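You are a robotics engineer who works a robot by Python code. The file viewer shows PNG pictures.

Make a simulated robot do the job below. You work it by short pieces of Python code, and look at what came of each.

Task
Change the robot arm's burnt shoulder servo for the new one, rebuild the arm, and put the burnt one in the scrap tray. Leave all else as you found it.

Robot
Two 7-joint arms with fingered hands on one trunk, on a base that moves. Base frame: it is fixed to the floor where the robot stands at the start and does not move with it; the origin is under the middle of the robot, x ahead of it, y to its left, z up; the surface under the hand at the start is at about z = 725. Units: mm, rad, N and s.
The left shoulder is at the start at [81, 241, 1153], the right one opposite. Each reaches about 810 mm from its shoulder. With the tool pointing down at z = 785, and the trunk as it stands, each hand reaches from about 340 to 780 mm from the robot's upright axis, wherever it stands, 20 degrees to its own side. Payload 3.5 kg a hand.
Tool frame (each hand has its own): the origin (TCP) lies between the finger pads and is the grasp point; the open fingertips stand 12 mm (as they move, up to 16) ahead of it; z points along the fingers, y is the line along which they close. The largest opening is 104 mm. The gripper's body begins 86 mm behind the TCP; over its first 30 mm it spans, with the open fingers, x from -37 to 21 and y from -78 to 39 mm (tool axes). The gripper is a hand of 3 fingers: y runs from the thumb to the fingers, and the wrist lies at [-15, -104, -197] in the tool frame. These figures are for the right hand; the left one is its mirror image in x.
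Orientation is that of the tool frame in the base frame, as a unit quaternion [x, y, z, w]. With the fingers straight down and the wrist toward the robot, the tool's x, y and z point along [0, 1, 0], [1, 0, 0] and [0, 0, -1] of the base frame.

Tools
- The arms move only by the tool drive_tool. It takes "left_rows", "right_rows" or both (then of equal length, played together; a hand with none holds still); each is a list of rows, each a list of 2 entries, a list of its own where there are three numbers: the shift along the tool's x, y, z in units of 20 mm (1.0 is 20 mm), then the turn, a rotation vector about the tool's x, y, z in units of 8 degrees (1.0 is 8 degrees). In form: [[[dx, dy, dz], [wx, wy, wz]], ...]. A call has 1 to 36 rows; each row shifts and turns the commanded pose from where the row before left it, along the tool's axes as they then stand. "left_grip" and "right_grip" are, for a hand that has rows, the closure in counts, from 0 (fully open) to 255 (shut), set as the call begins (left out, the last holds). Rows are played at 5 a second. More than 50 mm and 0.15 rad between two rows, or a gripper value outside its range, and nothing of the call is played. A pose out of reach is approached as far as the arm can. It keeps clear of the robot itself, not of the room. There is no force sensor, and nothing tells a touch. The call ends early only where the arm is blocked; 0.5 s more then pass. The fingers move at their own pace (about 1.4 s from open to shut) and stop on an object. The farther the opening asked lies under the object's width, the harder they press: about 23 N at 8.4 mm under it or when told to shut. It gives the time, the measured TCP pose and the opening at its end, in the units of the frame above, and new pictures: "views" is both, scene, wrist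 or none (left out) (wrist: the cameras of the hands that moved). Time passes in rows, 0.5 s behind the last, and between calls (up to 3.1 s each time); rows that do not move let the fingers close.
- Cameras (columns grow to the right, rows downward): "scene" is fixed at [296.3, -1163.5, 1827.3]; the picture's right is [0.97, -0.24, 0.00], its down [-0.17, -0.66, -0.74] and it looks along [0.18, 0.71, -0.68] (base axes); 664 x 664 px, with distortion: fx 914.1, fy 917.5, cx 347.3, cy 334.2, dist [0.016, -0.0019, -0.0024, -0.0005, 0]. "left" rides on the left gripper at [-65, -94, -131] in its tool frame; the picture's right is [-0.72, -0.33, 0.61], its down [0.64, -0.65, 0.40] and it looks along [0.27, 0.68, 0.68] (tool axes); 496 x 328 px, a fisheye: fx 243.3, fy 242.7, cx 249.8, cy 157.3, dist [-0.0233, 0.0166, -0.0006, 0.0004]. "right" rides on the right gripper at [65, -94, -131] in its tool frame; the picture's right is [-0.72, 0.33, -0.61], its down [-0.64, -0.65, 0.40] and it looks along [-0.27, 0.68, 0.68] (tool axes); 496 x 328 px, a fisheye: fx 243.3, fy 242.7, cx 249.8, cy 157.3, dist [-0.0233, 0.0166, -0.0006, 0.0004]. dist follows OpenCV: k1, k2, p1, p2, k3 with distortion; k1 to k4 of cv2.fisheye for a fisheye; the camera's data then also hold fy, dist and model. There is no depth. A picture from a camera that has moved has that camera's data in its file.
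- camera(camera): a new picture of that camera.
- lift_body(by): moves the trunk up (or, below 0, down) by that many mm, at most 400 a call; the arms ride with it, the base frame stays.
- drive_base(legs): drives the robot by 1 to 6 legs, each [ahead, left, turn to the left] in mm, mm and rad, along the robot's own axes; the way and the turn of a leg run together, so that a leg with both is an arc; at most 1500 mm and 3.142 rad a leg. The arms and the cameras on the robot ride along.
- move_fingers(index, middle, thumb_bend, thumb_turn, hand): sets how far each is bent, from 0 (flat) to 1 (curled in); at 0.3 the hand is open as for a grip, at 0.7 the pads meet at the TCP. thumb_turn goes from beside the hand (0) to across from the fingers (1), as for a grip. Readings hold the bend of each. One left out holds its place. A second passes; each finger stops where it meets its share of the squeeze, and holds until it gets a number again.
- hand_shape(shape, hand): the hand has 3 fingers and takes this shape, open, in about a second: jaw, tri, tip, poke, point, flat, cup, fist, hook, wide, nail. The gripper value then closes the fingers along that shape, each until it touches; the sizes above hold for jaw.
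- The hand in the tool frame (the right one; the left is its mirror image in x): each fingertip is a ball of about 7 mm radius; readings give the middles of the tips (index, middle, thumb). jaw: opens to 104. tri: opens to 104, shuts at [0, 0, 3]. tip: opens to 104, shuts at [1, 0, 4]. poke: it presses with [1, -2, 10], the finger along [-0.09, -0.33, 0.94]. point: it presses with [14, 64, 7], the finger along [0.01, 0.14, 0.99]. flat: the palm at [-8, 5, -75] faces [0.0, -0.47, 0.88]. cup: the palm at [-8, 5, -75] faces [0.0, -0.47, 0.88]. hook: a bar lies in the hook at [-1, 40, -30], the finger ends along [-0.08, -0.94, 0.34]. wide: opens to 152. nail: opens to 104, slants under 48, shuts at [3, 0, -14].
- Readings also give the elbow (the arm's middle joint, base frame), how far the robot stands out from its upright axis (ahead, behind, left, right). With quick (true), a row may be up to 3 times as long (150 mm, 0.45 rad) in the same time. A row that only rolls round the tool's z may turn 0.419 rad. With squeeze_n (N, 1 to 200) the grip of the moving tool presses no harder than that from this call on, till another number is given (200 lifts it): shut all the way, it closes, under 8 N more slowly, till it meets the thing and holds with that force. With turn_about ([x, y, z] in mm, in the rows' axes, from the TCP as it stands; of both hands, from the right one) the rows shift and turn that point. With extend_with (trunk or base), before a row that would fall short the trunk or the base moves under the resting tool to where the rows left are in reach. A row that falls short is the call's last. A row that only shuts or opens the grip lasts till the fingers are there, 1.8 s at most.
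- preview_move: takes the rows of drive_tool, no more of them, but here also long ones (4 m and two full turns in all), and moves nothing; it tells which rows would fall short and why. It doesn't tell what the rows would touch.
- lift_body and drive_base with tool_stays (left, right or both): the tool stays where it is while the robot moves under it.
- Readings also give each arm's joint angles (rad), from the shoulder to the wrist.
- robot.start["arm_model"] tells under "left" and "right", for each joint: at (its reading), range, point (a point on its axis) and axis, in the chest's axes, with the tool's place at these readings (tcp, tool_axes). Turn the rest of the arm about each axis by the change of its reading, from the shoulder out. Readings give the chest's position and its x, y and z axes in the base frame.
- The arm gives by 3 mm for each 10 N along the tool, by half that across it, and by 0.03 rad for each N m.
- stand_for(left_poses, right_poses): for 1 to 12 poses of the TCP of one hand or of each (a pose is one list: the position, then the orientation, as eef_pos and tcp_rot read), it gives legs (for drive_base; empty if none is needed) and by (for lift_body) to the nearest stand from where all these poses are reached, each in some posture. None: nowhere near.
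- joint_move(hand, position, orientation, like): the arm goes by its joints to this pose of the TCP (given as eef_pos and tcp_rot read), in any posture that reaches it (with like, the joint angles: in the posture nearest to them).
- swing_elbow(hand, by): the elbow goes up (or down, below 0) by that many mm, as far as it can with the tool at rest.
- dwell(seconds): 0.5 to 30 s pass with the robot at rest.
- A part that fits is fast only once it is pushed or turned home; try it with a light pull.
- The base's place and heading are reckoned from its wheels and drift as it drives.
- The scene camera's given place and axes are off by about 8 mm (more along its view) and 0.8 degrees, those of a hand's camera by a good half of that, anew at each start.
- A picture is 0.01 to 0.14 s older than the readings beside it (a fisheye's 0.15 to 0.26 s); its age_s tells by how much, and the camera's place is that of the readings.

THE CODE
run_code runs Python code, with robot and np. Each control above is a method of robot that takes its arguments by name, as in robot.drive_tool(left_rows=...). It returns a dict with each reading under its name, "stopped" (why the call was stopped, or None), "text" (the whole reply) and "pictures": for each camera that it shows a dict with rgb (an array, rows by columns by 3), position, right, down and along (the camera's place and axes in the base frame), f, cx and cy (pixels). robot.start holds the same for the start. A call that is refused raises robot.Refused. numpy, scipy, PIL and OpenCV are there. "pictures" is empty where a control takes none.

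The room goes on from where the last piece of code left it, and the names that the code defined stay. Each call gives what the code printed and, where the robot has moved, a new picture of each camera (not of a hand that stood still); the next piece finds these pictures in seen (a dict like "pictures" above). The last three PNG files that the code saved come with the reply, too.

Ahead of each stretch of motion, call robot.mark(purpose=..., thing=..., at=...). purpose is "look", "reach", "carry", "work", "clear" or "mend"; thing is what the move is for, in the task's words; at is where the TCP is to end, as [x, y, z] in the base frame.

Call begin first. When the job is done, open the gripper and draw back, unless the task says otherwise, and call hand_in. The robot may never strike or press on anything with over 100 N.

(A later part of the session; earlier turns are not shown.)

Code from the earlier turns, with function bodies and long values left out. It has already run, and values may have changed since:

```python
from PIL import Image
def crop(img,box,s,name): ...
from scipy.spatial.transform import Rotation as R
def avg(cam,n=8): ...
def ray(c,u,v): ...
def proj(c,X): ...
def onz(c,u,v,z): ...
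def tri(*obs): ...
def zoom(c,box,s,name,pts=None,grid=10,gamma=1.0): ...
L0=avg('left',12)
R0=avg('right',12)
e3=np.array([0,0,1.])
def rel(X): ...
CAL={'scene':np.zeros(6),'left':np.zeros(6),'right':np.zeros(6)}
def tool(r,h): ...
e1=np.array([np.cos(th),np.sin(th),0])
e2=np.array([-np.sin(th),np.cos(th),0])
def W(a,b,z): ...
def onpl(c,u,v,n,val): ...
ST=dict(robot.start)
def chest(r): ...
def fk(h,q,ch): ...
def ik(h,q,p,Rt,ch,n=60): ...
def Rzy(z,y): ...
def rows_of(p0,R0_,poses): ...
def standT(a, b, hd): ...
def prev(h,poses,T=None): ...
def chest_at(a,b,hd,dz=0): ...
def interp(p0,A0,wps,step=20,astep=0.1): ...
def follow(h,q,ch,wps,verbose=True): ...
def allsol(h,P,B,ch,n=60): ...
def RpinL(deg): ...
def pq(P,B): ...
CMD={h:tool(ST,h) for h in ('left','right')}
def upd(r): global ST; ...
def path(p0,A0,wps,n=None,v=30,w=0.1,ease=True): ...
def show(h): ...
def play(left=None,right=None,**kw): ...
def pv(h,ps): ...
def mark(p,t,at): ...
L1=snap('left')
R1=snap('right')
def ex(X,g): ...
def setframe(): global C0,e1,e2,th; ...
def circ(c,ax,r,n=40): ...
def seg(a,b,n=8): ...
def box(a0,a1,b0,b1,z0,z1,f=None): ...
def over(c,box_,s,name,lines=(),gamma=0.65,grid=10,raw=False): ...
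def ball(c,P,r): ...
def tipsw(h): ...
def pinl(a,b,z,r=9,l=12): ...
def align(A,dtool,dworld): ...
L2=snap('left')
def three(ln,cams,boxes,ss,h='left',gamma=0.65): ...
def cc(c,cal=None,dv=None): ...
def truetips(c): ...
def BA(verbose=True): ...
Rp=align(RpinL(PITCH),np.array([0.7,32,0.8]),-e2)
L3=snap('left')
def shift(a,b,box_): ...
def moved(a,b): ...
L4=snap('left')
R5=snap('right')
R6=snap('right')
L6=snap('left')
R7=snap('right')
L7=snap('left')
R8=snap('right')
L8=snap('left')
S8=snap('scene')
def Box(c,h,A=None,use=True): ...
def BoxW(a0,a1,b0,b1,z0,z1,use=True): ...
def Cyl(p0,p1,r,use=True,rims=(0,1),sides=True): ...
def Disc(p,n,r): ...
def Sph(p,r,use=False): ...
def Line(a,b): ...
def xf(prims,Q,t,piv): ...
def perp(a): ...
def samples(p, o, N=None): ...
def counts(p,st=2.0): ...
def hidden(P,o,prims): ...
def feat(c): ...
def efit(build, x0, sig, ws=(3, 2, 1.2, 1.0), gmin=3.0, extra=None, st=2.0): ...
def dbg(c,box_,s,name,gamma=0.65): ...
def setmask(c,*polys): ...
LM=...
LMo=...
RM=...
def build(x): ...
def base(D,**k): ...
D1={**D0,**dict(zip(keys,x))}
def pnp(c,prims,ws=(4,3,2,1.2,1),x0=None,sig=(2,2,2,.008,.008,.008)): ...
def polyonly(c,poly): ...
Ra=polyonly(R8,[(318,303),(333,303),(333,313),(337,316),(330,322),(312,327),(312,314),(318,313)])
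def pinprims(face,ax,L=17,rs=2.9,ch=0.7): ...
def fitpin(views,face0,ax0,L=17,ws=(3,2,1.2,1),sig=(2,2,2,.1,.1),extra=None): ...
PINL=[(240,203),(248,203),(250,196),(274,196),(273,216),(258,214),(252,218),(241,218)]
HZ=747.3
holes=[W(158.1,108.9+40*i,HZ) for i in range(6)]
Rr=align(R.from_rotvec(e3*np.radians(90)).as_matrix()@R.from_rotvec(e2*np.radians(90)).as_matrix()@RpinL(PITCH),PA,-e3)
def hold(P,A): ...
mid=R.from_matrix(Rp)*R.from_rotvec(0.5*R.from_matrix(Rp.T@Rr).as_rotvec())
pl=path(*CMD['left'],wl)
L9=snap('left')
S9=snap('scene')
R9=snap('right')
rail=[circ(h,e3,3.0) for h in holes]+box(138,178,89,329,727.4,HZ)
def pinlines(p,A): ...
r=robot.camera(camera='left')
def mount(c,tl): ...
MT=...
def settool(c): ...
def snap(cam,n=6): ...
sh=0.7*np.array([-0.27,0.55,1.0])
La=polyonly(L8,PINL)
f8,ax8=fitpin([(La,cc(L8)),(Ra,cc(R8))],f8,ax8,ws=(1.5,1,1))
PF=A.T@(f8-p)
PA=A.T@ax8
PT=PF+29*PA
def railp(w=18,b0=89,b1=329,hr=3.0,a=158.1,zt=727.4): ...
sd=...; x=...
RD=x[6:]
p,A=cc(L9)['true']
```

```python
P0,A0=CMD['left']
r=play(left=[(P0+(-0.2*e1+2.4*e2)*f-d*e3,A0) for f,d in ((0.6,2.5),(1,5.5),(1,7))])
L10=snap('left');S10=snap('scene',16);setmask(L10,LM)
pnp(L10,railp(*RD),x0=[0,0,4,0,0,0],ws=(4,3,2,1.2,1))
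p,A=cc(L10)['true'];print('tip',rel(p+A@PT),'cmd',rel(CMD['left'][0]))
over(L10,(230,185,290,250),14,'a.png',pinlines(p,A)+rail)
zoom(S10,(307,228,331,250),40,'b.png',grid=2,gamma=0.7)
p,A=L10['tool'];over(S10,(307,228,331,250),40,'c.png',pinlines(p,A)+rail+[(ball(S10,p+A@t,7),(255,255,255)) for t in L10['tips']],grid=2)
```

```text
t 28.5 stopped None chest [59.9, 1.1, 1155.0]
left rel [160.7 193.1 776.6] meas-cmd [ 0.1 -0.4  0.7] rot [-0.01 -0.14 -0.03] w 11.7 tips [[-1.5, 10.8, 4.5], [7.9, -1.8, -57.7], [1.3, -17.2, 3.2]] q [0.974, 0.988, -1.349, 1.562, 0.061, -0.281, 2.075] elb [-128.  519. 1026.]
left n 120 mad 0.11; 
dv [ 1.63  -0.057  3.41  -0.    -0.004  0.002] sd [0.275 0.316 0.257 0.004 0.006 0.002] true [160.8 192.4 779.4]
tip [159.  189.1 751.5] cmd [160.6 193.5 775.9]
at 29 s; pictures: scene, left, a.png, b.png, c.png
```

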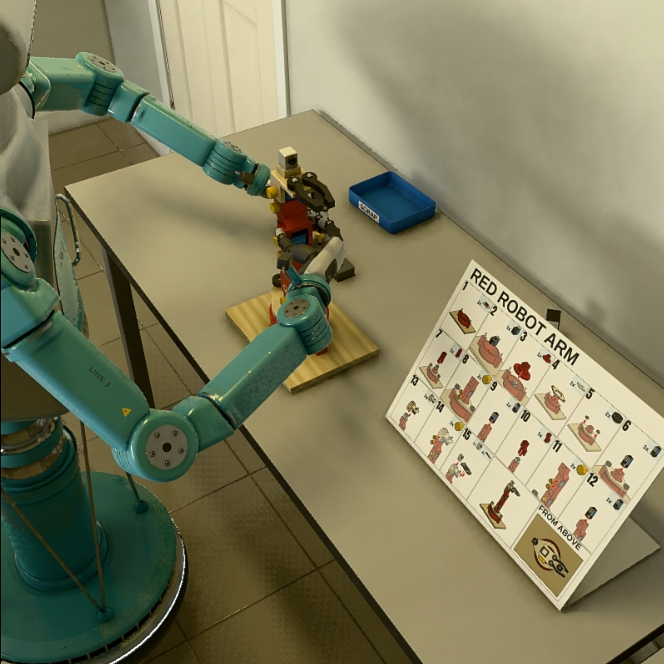

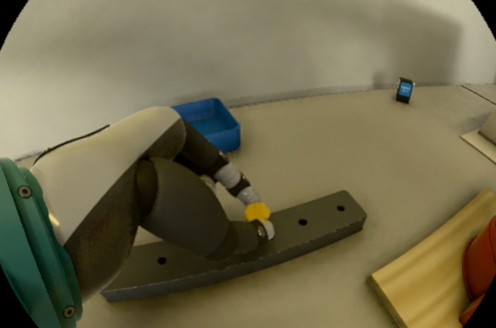

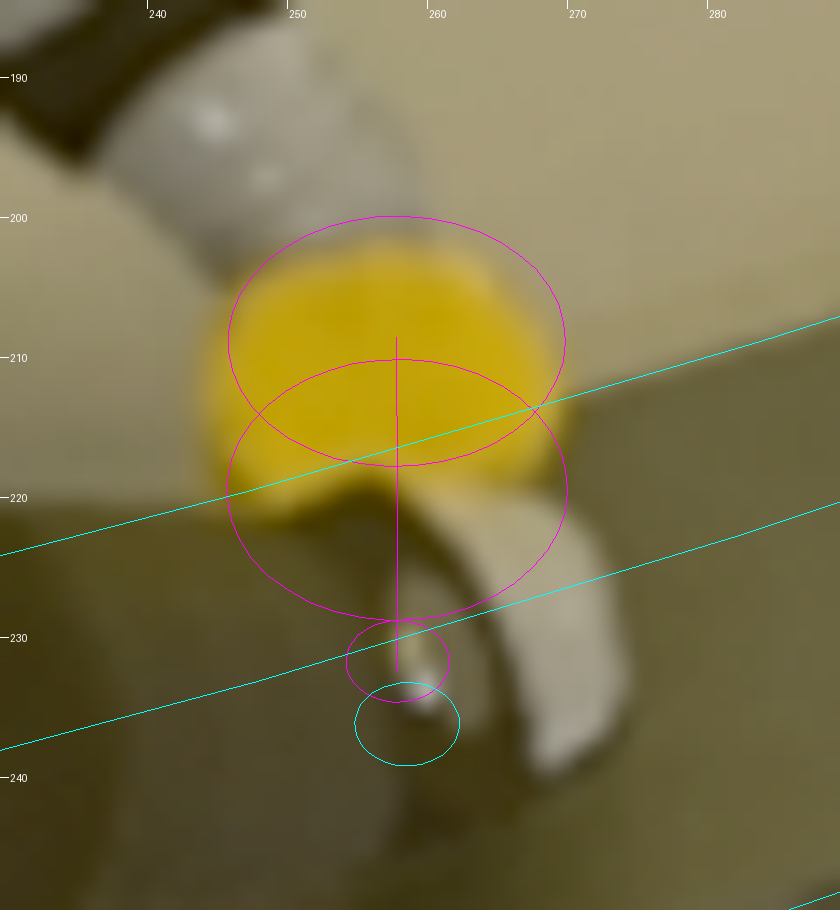

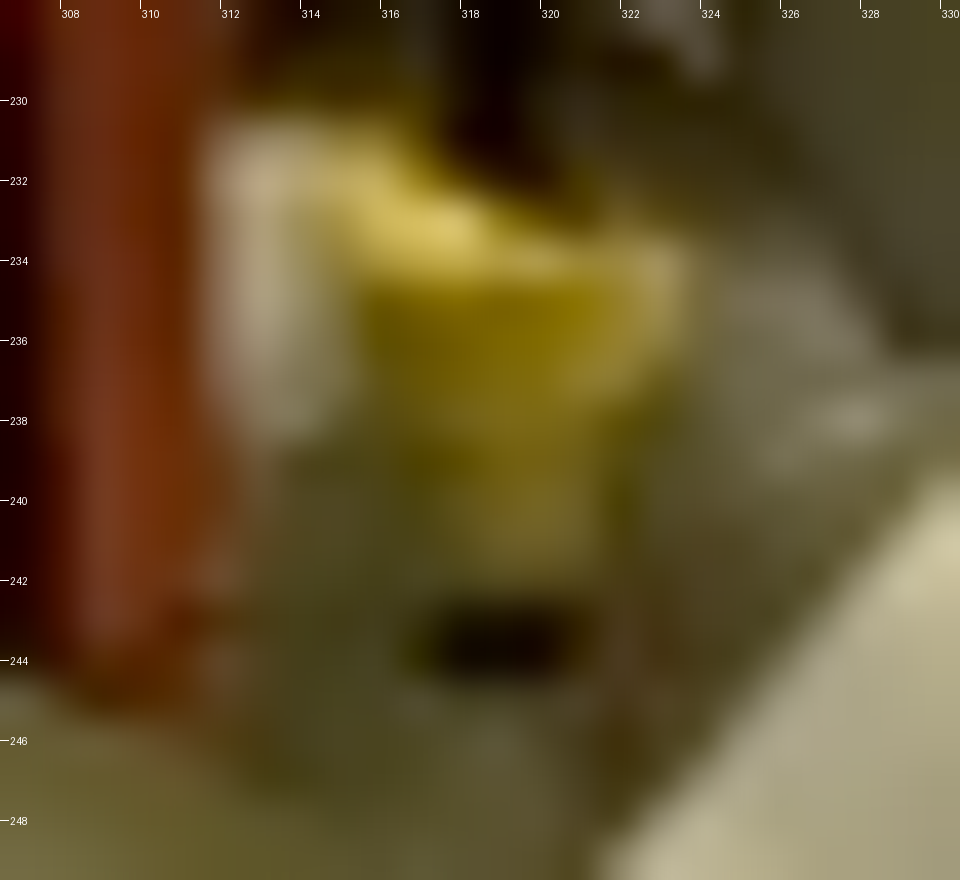

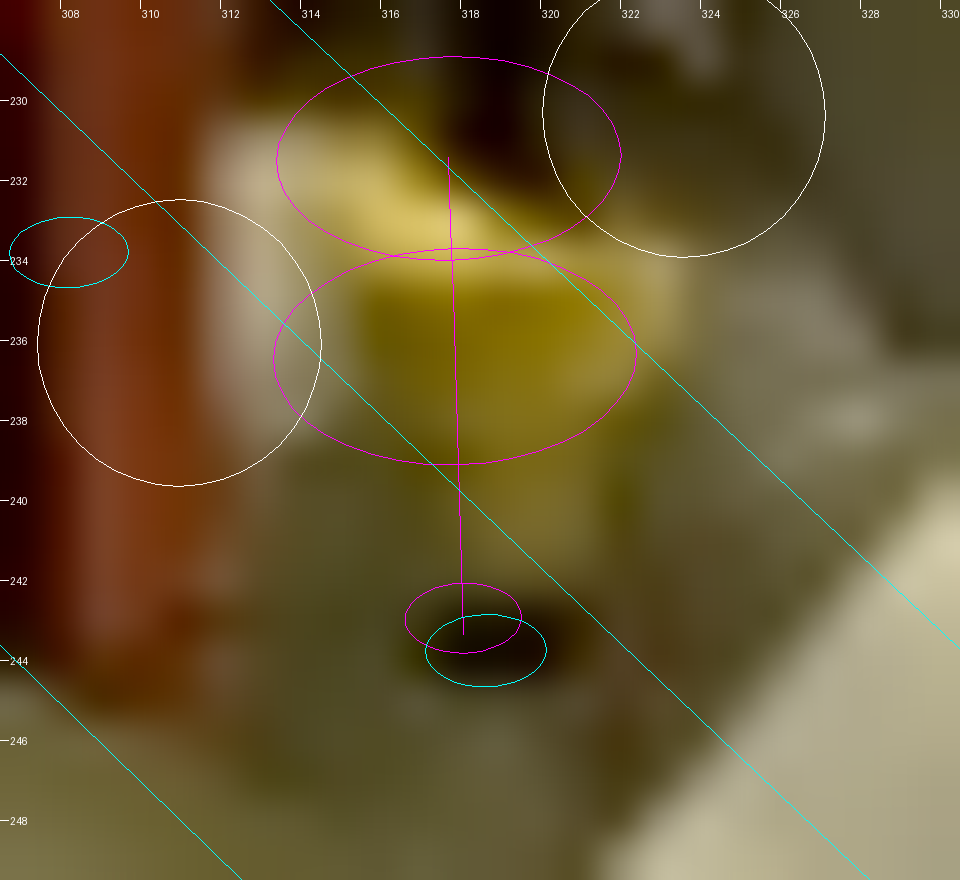

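```python
P0,A0=CMD['left']
r=play(left=[(P0+(-1.5*e1)*f-d*e3,A0) for f,d in ((1,0.8),(1,2.5),(1,5),(1,7.5))])
L11=snap('left');S11=snap('scene',16);setmask(L11,LM)
pnp(L11,railp(*RD),x0=[0,0,3,0,0,0],ws=(4,3,2,1.2,1))
p,A=cc(L11)['true'];print('tip',rel(p+A@PT),'cmd',rel(CMD['left'][0]))
over(L11,(230,185,290,250),14,'a.png',pinlines(p,A)+rail)
zoom(S11,(307,228,331,250),40,'b.png',grid=2,gamma=0.7)
```

```text
t 29.6 stopped None chest [59.9, 1.1, 1155.0]
left rel [157.8 194.4 768.7] meas-cmd [-1.3  0.9  0.3] rot [-0.01 -0.14 -0.03] w 12.8 tips [[-1.5, 10.8, 4.5], [7.9, -1.8, -57.7], [0.5, -16.9, 2.4]] q [0.941, 0.976, -1.323, 1.546, 0.035, -0.271, 2.08] elb [-132.  521. 1018.]
left n 112 mad 0.12; 
dv [ 1.975  0.175  2.709  0.001 -0.003  0.001] sd [0.281 0.303 0.364 0.005 0.006 0.003] true [159.3 193.  771.5]
tip [157.5 189.8 743.5] cmd [159.1 193.5 768.4]
at 30 s; pictures: scene, left, a.png, b.png
```

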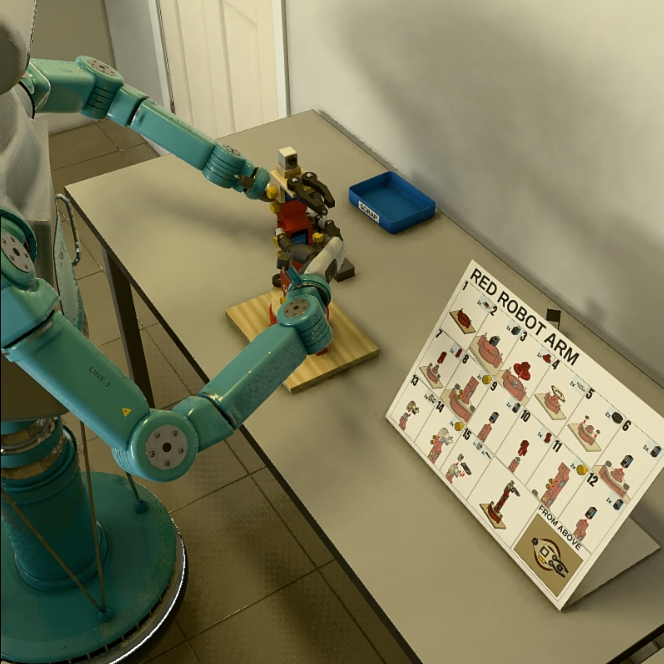

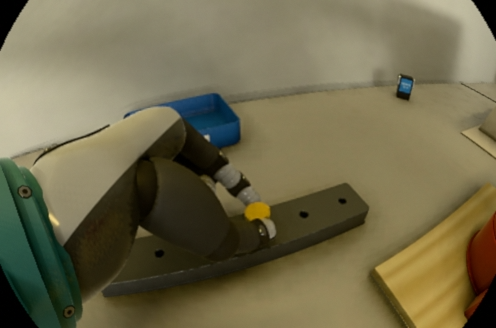

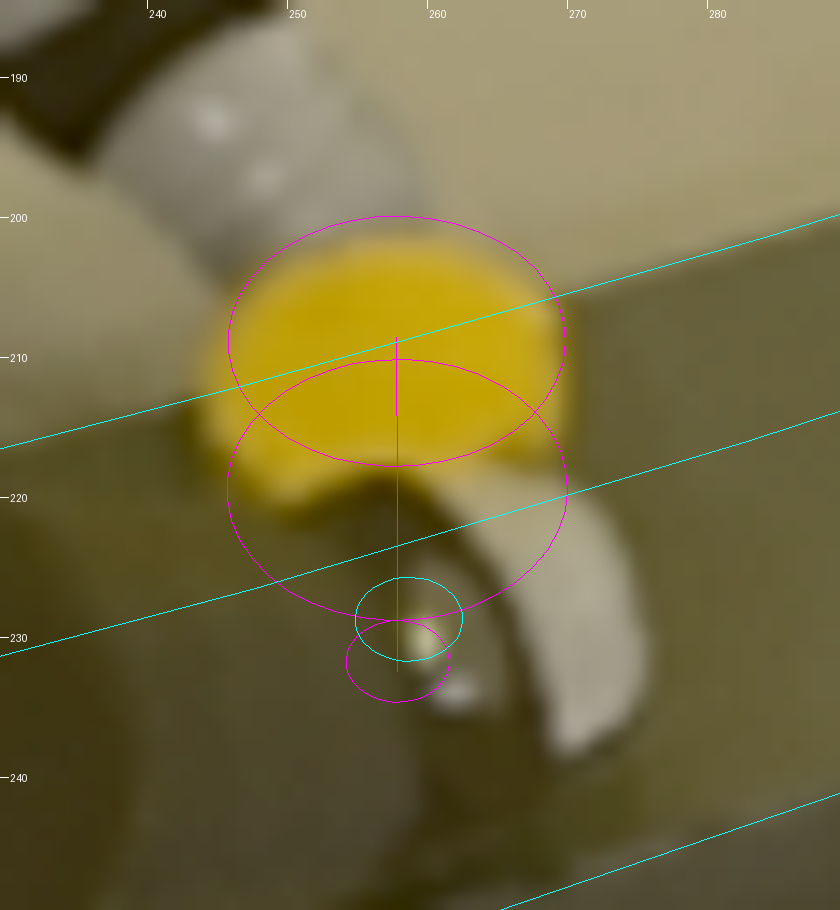

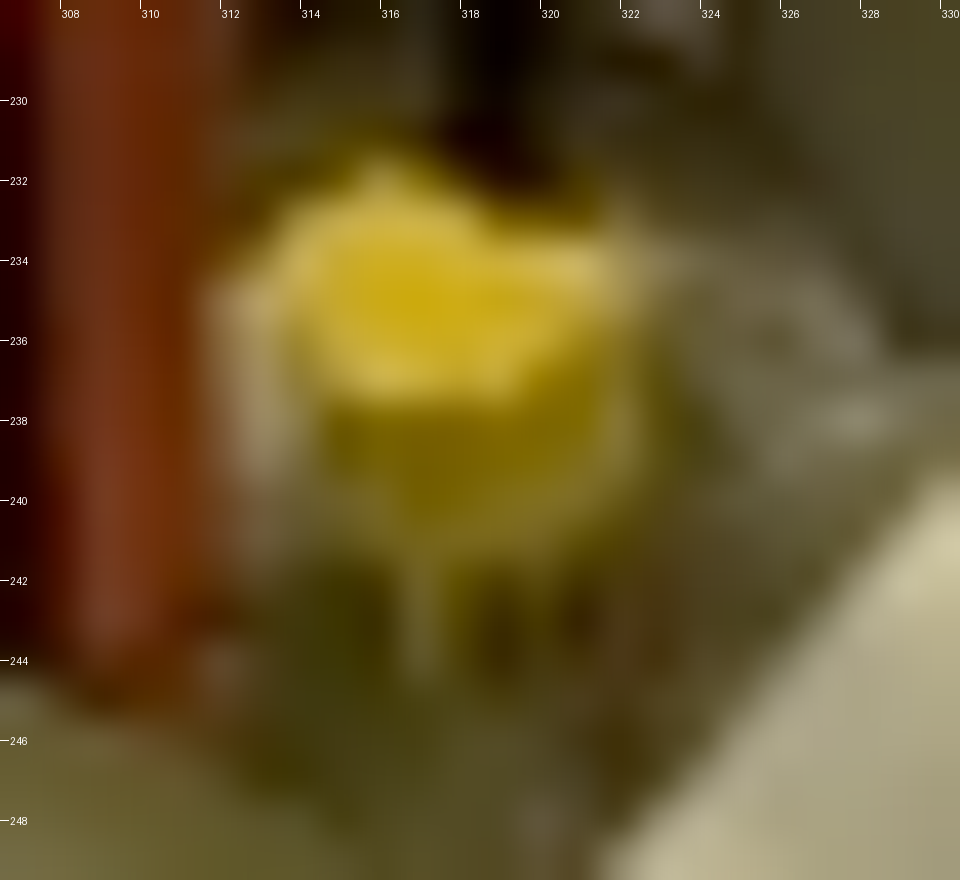

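```python
P0,A0=CMD['left']
r=play(left=[(P0+(0.9*e1-0.7*e2)*f-d*e3,A0) for f,d in ((0.7,3),(1,7),(1,10))])
L12=snap('left');setmask(L12,LM);pnp(L12,railp(*RD),x0=[1,0,3,0,0,0],ws=(4,3,2,1.2,1))
PARK2=CMD['left']
mark('clear','upper shoulder pin',PARK2[0]+40*e3)
r=play(left=[PARK2]*2,left_grip=175)
L13=snap('left');S13=snap('scene',12);L13['dv']=L12['dv']
hp=[(x,(255,0,255)) for x in (circ(holes[2]+12*e3,e3,8.5),circ(holes[2],e3,9))]
over(L12,(230,185,290,250),14,'a.png',hp+rail)
over(L13,(230,185,290,250),14,'b.png',hp+rail)
over(S13,(307,228,331,250),40,'c.png',hp,grid=2,gamma=0.7)
```

```text
t 30.7 stopped None chest [59.5, 1.1, 1155.0]
left rel [158.7 193.5 759.9] meas-cmd [-1.4  0.7  1.5] rot [ 0.07 -0.02  0.1 ] w 13.5 tips [[-1.5, 10.8, 4.5], [7.9, -1.8, -57.7], [-1.0, -16.9, 3.2]] q [0.916, 0.953, -1.302, 1.511, 0.016, -0.255, 2.082] elb [-132.  516. 1012.]
left n 102 mad 0.14; 
dv [ 1.416  0.449  0.556  0.003 -0.002  0.002] sd [0.282 0.283 0.365 0.005 0.006 0.003] true [160.2 192.3 761.3]
t 32.3 stopped None chest [59.8, 1.1, 1155.0]
left rel [159.2 191.8 758.8] meas-cmd [-0.8 -1.   0.4] rot [ 0.1  -0.05  0.02] w 32.3 tips [[0.1, 24.8, 4.7], [8.9, -3.5, -48.6], [0.4, -25.1, 2.3]] q [0.911, 0.951, -1.299, 1.51, 0.01, -0.255, 2.082] elb [-132.  514. 1012.]
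at 32 s; pictures: scene, left, a.png, b.png, c.png
```

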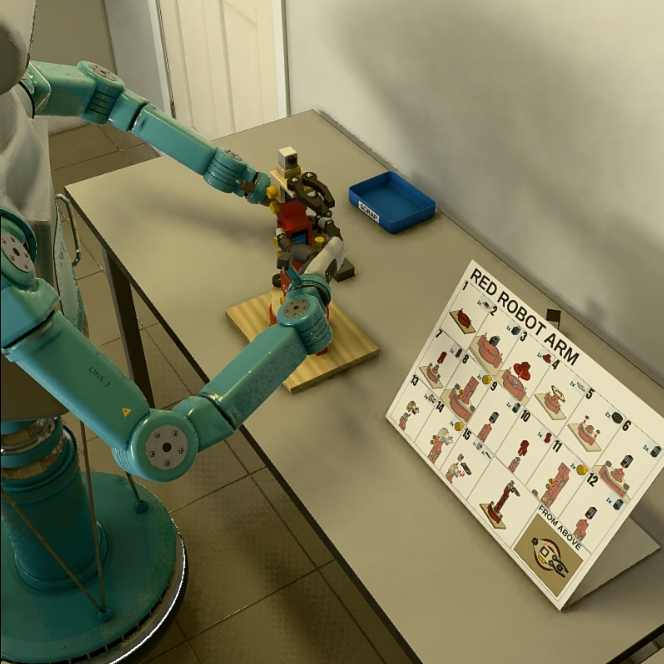

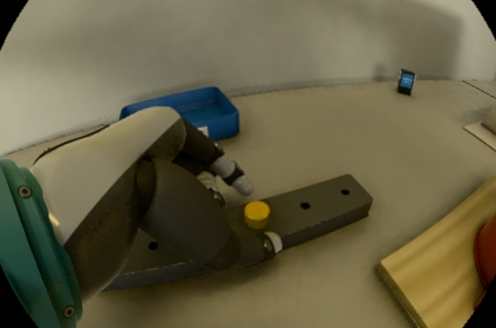

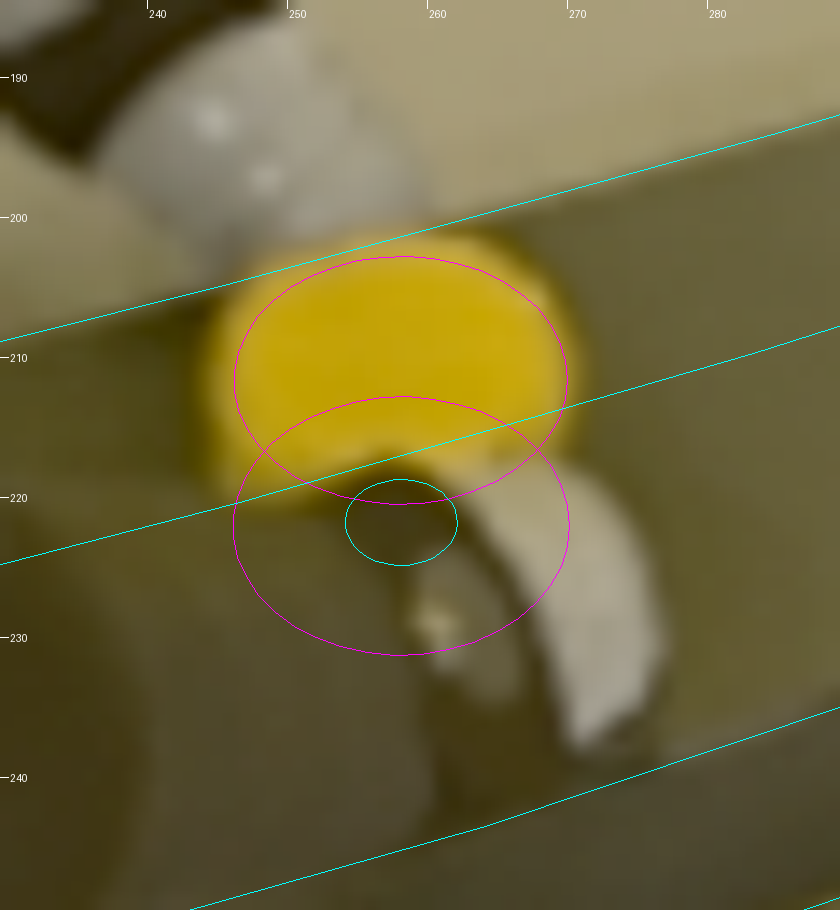

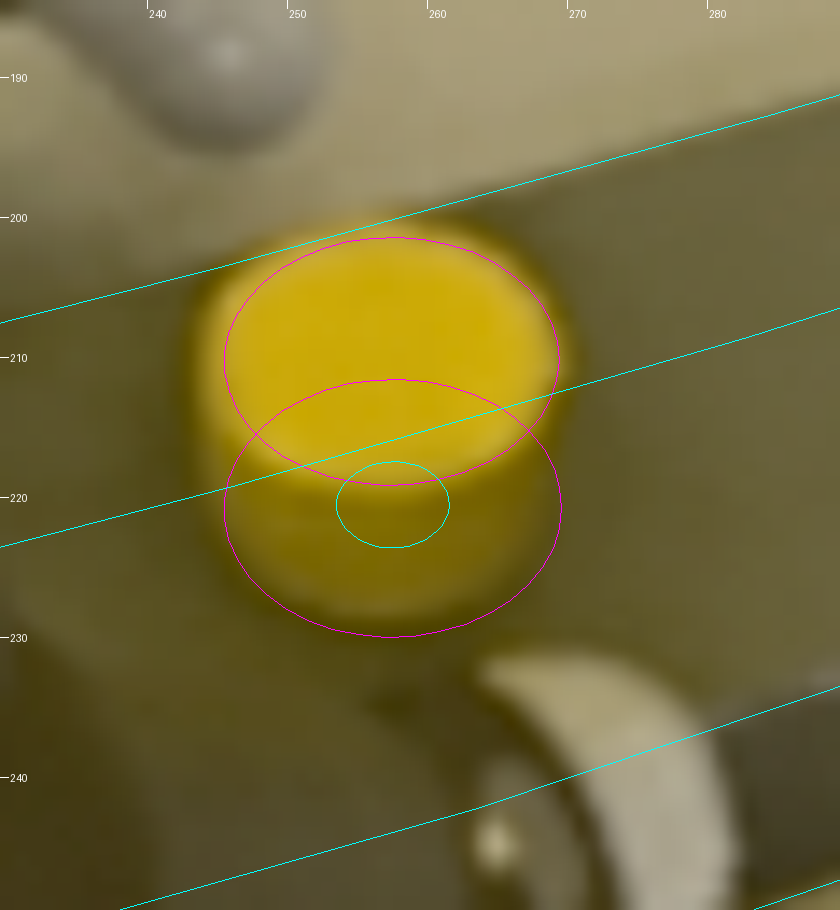

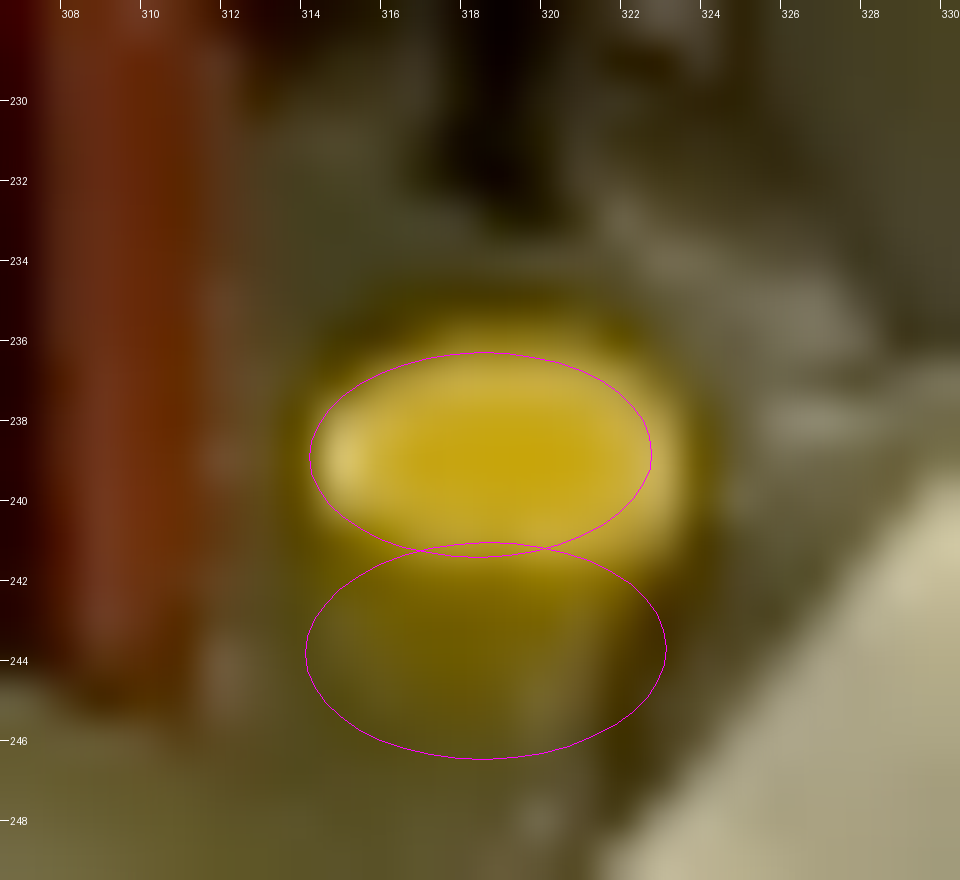

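```python
G1=W(-29.6,1.1,815.6)
P0,A0=CMD['left']
wl=[(P0+28*e3+6*e2-8*e1,A0),(W(-25,150,862),mid.as_matrix()),(W(-66,18,846),Rp),(W(-48,1.5,831),Rp),(G1,Rp)]
pl=path(P0,A0,wl,n=33);pv('left',pl)
for P,A in pl[-14:]: print(rel(P),'index',rel(P+A@[0,25,4]),'thumb',rel(P+A@[0,-25,3]),'knuckle',rel(P+A@[20,45,-60]))
mark('reach','lower shoulder pin',G1)
r=play(left=pl,left_grip=184)
L14=snap('left');R14=snap('right');S14=snap('scene')
setmask(L14,LMo);fk_=base(D1,p2=False)
pnp(L14,fk_);print([rel(t) for t in truetips(L14)])
over(L14,(210,160,330,280),9,'a.png',pinl(D1['p1a'],0,D1['p1z'])+[(ball(L14,t,7),(255,255,255)) for t in truetips(L14)])
R14['dv']=R8['dv'];over(R14,(290,260,380,328),12,'b.png',pinl(D1['p1a'],0,D1['p1z'])+[(ball(R14,t,7),(255,255,255)) for t in truetips(L14)])
```

```text
every row is in reach
left fingertips at the last pose, as now bent (base frame): [[493.0, -6.0, 813.0], [452.0, 11.0, 855.0], [477.0, 41.0, 814.0]]
[-40.7 102.5 860.3] index [-30.8  79.6 864.1] thumb [-47.1 124.9 850.6] knuckle [-42.   75.4 933. ]
[-44.5  90.8 859.3] index [-36.2  67.  862.1] thumb [-48.9 114.1 850.8] knuckle [-52.1  59.1 929.8]
[-48.3  79.  858.2] index [-41.5  54.6 859.8] thumb [-50.7 103.  851. ] knuckle [-61.9  43.4 925.8]
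[-51.9  67.2 856.7] index [-46.6  42.4 857.2] thumb [-52.7  91.7 850.9] knuckle [-71.1  28.6 921.2]
[-55.5  55.6 854.9] index [-51.3  30.7 854.4] thumb [-54.8  80.4 850.4] knuckle [-79.5  14.7 916.4]
[-58.8  44.4 852.9] index [-55.5  19.3 851.4] thumb [-57.   69.3 849.5] knuckle [-86.8   2.  911.5]
[-61.8  33.8 850.5] index [-59.2   8.7 848.3] thumb [-59.2  58.7 847.9] knuckle [-92.6  -9.6 907. ]
[-64.3  24.7 848.1] index [-62.   -0.4 845.5] thumb [-61.3  49.6 846. ] knuckle [-96.6 -19.1 903.4]
[-66.   17.3 845.7] index [-63.9  -7.8 843.1] thumb [-63.   42.2 843.7] knuckle [-98.7 -26.6 900.8]
[-56.9   6.8 837.8] index [-54.7 -18.3 835.2] thumb [-53.8  31.7 835.8] knuckle [-89.6 -37.2 892.9]
[-46.1   0.9 829.5] index [-44.  -24.2 826.8] thumb [-43.1  25.8 827.5] knuckle [-78.8 -43.  884.5]
[-38.5  -0.2 823.1] index [-36.4 -25.2 820.5] thumb [-35.5  24.8 821.1] knuckle [-71.2 -44.1 878.2]
[-32.9   0.3 818.4] index [-30.8 -24.8 815.7] thumb [-29.9  25.2 816.4] knuckle [-65.6 -43.6 873.4]
[-29.6   1.1 815.6] index [-27.5 -24.  812.9] thumb [-26.5  26.  813.6] knuckle [-62.3 -42.8 870.6]
t 39.4 stopped None chest [59.9, 1.2, 1154.7]
left rel [-29.4   1.4 816.4] meas-cmd [0.2 0.3 0.8] rot [ 0.06  0.05 -0.11] w 25.5 tips [[0.0, 20.7, 3.7], [9.0, -4.8, -47.3], [0.0, -21.7, 3.1]] q [1.33, 0.45, -1.855, 2.058, -0.03, -1.168, 0.49] elb [ -61.  361. 1034.]
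left n 323 mad 0.19; 
dv [ 0.808 -2.572 -0.108  0.004 -0.005  0.005] sd [0.155 0.069 0.075 0.001 0.002 0.001] true [-30.3  -1.3 815.4]
[array([-28.2, -22.1, 812.8]), array([-59.5,   4.2, 853.5]), array([-27.4,  20.3, 813.4])]
at 39 s; pictures: scene, left, a.png, b.png
```

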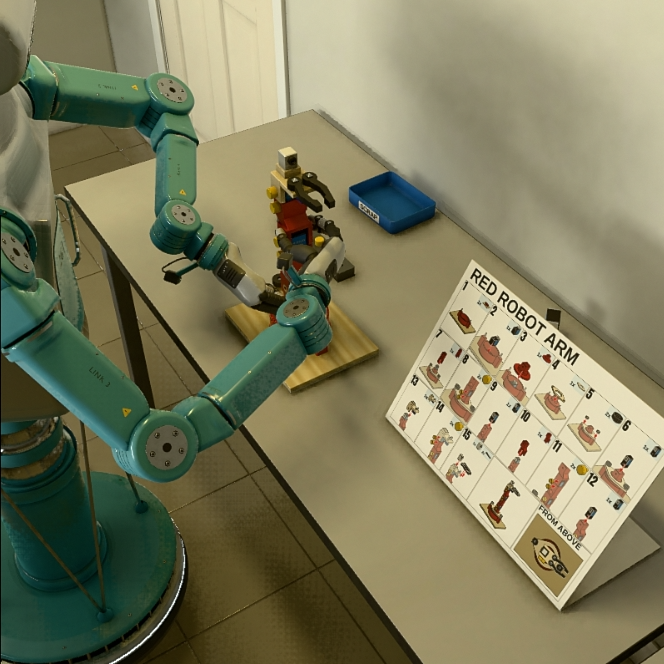

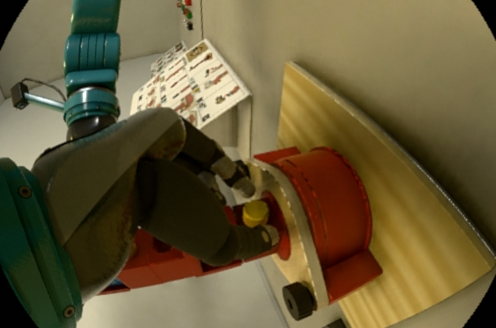

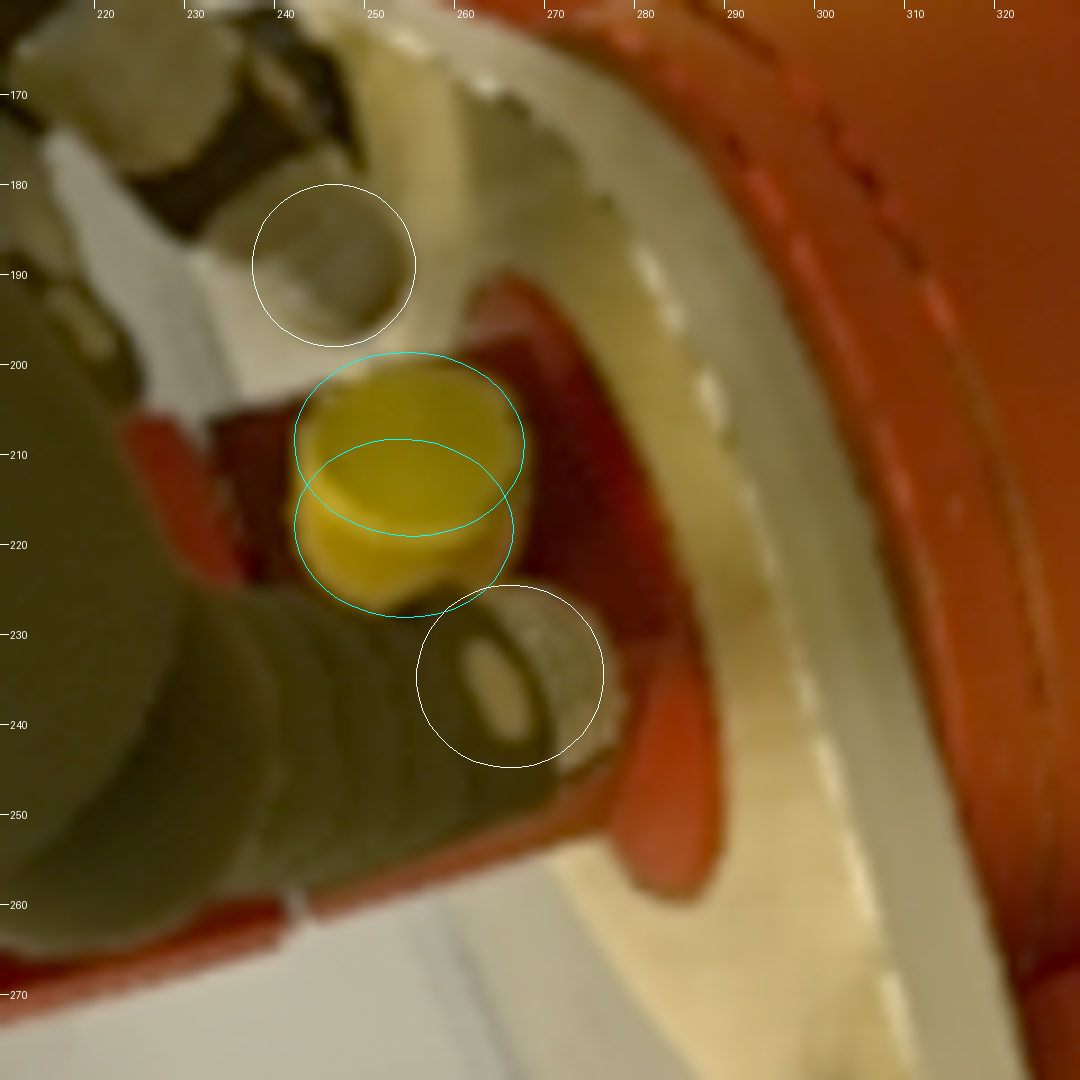

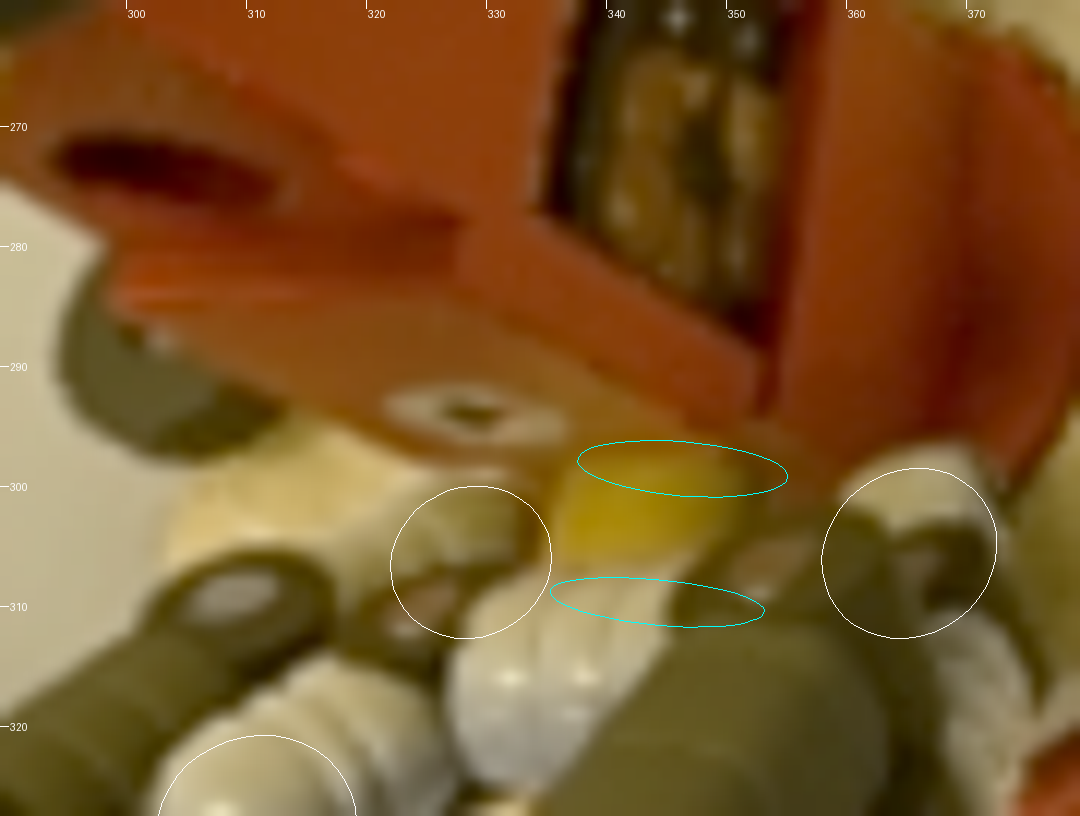

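```python
G1b=G1-0.9*e1+1.0*e2+1.3*e3
r=play(left=[(G1b,Rp)]*4,left_grip=255,squeeze_n=18)
L15=snap('left');R15=snap('right');S15=snap('scene')
GR1=CMD['left']
mark('work','lower shoulder pin',G1b-27*e1)
r=play(left=[(G1b-d*e1,Rp) for d in (1.5,3.5,6,8.5,11,14)])
L16=snap('left');R16=snap('right');S16=snap('scene');moved(S8,S16)
def grid(items,name,cols=2,gamma=0.6):
    ims=[]
    for it in items:
        c,b,s_=it[:3]
        over(c,b,s_,'/tmp/t.png',it[3] if len(it)>3 else [],gamma=gamma);ims.append(Image.open('/tmp/t.png').copy())
    w=max(i.width for i in ims);h=max(i.height for i in ims);o=Image.new('RGB',(w*cols,h*((len(ims)+cols-1)//cols)))
    for k,i in enumerate(ims): o.paste(i,(w*(k%cols),h*(k//cols)))
    o.save(name)
grid([(L15,(225,180,295,245),9),(L16,(225,180,295,245),9),(R15,(310,270,380,328),9),(R16,(310,270,380,328),9)],'a.png')
```

```text
t 40.7 stopped None chest [59.8, 1.0, 1154.7]
left rel [-31.6   1.8 815.8] meas-cmd [-1.1 -0.3 -1.1] rot [ 0.08  0.15 -0.1 ] w 9.2 tips [[-0.4, 14.0, 4.7], [9.3, -3.9, -51.1], [0.1, -14.9, 2.9]] q [1.332, 0.45, -1.855, 2.065, -0.026, -1.173, 0.489] elb [ -61.  361. 1034.]
t 42.3 stopped None chest [59.8, 1.1, 1154.7]
left rel [-44.1   2.9 817.3] meas-cmd [0.4 0.8 0.4] rot [ 0.01  0.05 -0.  ] w 9.5 tips [[-0.7, 13.2, 3.9], [8.8, -2.5, -59.5], [0.7, -14.4, 3.4]] q [1.314, 0.44, -1.857, 2.098, -0.044, -1.218, 0.49] elb [ -59.  358. 1027.]
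top (array([-0.12,  0.11], dtype=float32), 0.992) mid (array([-0.1 ,  0.16], dtype=float32), 0.991) board (array([ 0.03, -0.13], dtype=float32), 0.972) rail (array([-0.15,  0.  ], dtype=float32), 0.911)
at 42 s; pictures: scene, left, t.png, a.png
```

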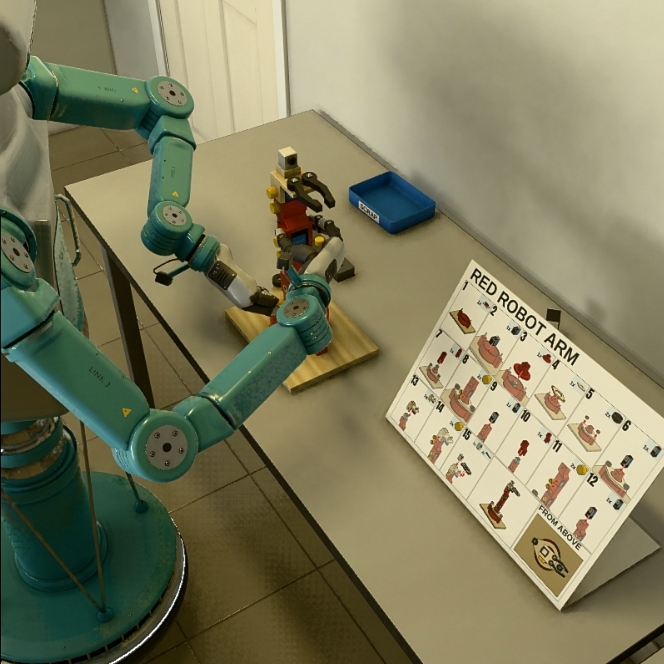

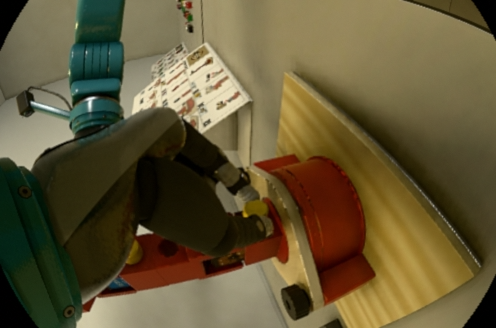

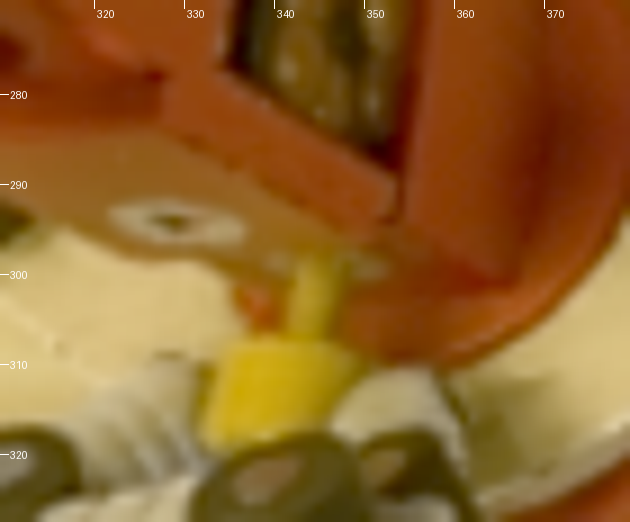

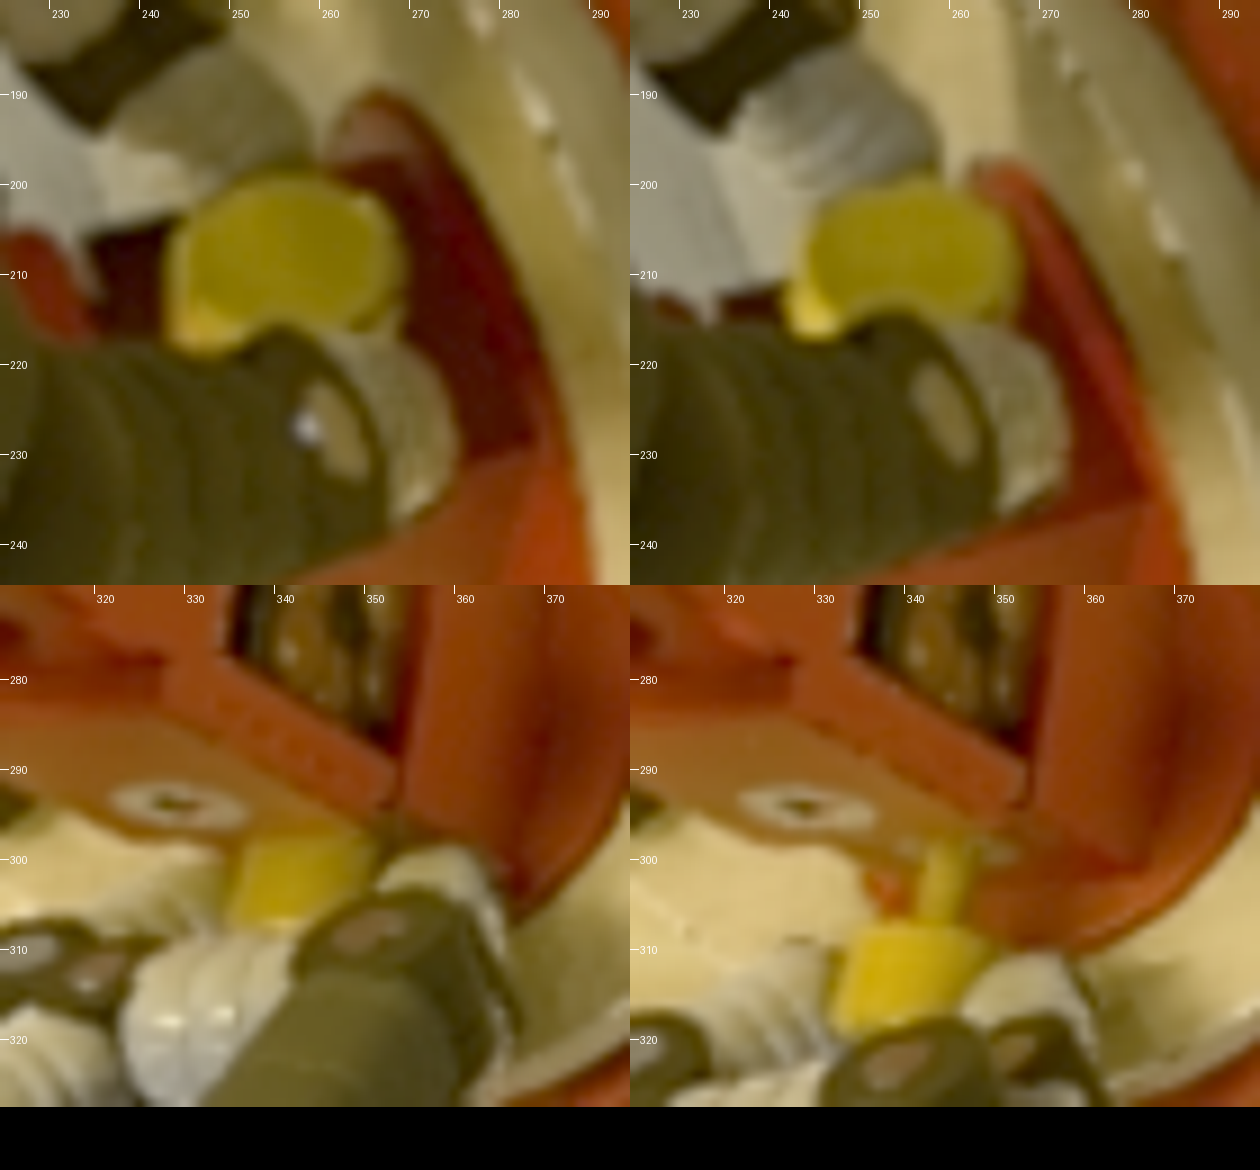

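```python
r=play(left=[(G1b-d*e1,Rp) for d in (17,21,25,27)],squeeze_n=10)
L17=snap('left',8);R17=snap('right',8);S17=snap('scene')
setmask(L17,LM);pnp(L17,base(D1,p1=False,p2=False))
setmask(R17,RM,[(240,328),(285,305),(332,314),(338,302),(350,302),(352,314),(365,320),(365,328)])
rings=[Disc(W(-D1['fa'],0,D1['p2z']),-e1,7),Disc(W(-D1['fa'],0,D1['p2z']),-e1,2.8),Disc(W(-D1['sa'],0,D1['p1z']),-e1,7),Disc(W(-D1['sa'],0,D1['p1z']),-e1,2.8)]
pnp(R17,base(D1,p1=False,p2=False)+rings,x0=R8['dv'])
La=polyonly(L17,[(238,202),(246,202),(250,194),(274,194),(272,213),(257,211),(250,215),(239,215)])
Ra=polyonly(R17,[(335,305),(350,305),(350,314),(354,318),(344,323),(329,327),(329,314),(335,313)])
f17,ax17=fitpin([(La,cc(L17)),(Ra,cc(R17))],W(-58,0,814),e1)
dbg(La,(230,185,290,235),18,'a.png');dbg(Ra,(315,285,370,328),18,'b.png')
p,A=cc(L17)['true'];print('in tool',A.T@(f17-p),A.T@ax17)
```

```text
t 43.4 stopped None chest [60.0, 1.2, 1154.7]
left rel [-59.1   1.9 817.5] meas-cmd [-1.6 -0.2  0.6] rot [-0.02 -0.05 -0.26] w 10.6 tips [[-0.7, 13.2, 3.9], [8.8, -1.7, -59.0], [-0.2, -14.1, 3.8]] q [1.293, 0.424, -1.859, 2.122, -0.061, -1.264, 0.492] elb [ -63.  352. 1020.]
left n 287 mad 0.16; 
dv [ 2.644 -0.628 -0.979  0.004 -0.003  0.005] sd [0.164 0.114 0.139 0.001 0.002 0.002] true [-56.   -0.4 817.3]
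right n 312 mad 0.22; 
dv [ 0.5    3.789 -3.011  0.009  0.009  0.023] sd [0.29  0.437 0.487 0.003 0.002 0.003] true [  3.6  -1.3 958.9]
left n 35 mad 0.38; right n 55 mad 0.13; 
face [-57.3   0.  814.8] ax [ 0.993  0.034 -0.116] tip [-28.5   1.  811.5] sd [0.28 0.2  0.14 0.04 0.03]
in tool [-2.748 -0.334  0.686] [ 0.573 -0.064  0.817]
at 43 s; pictures: scene, left, a.png, b.png
```

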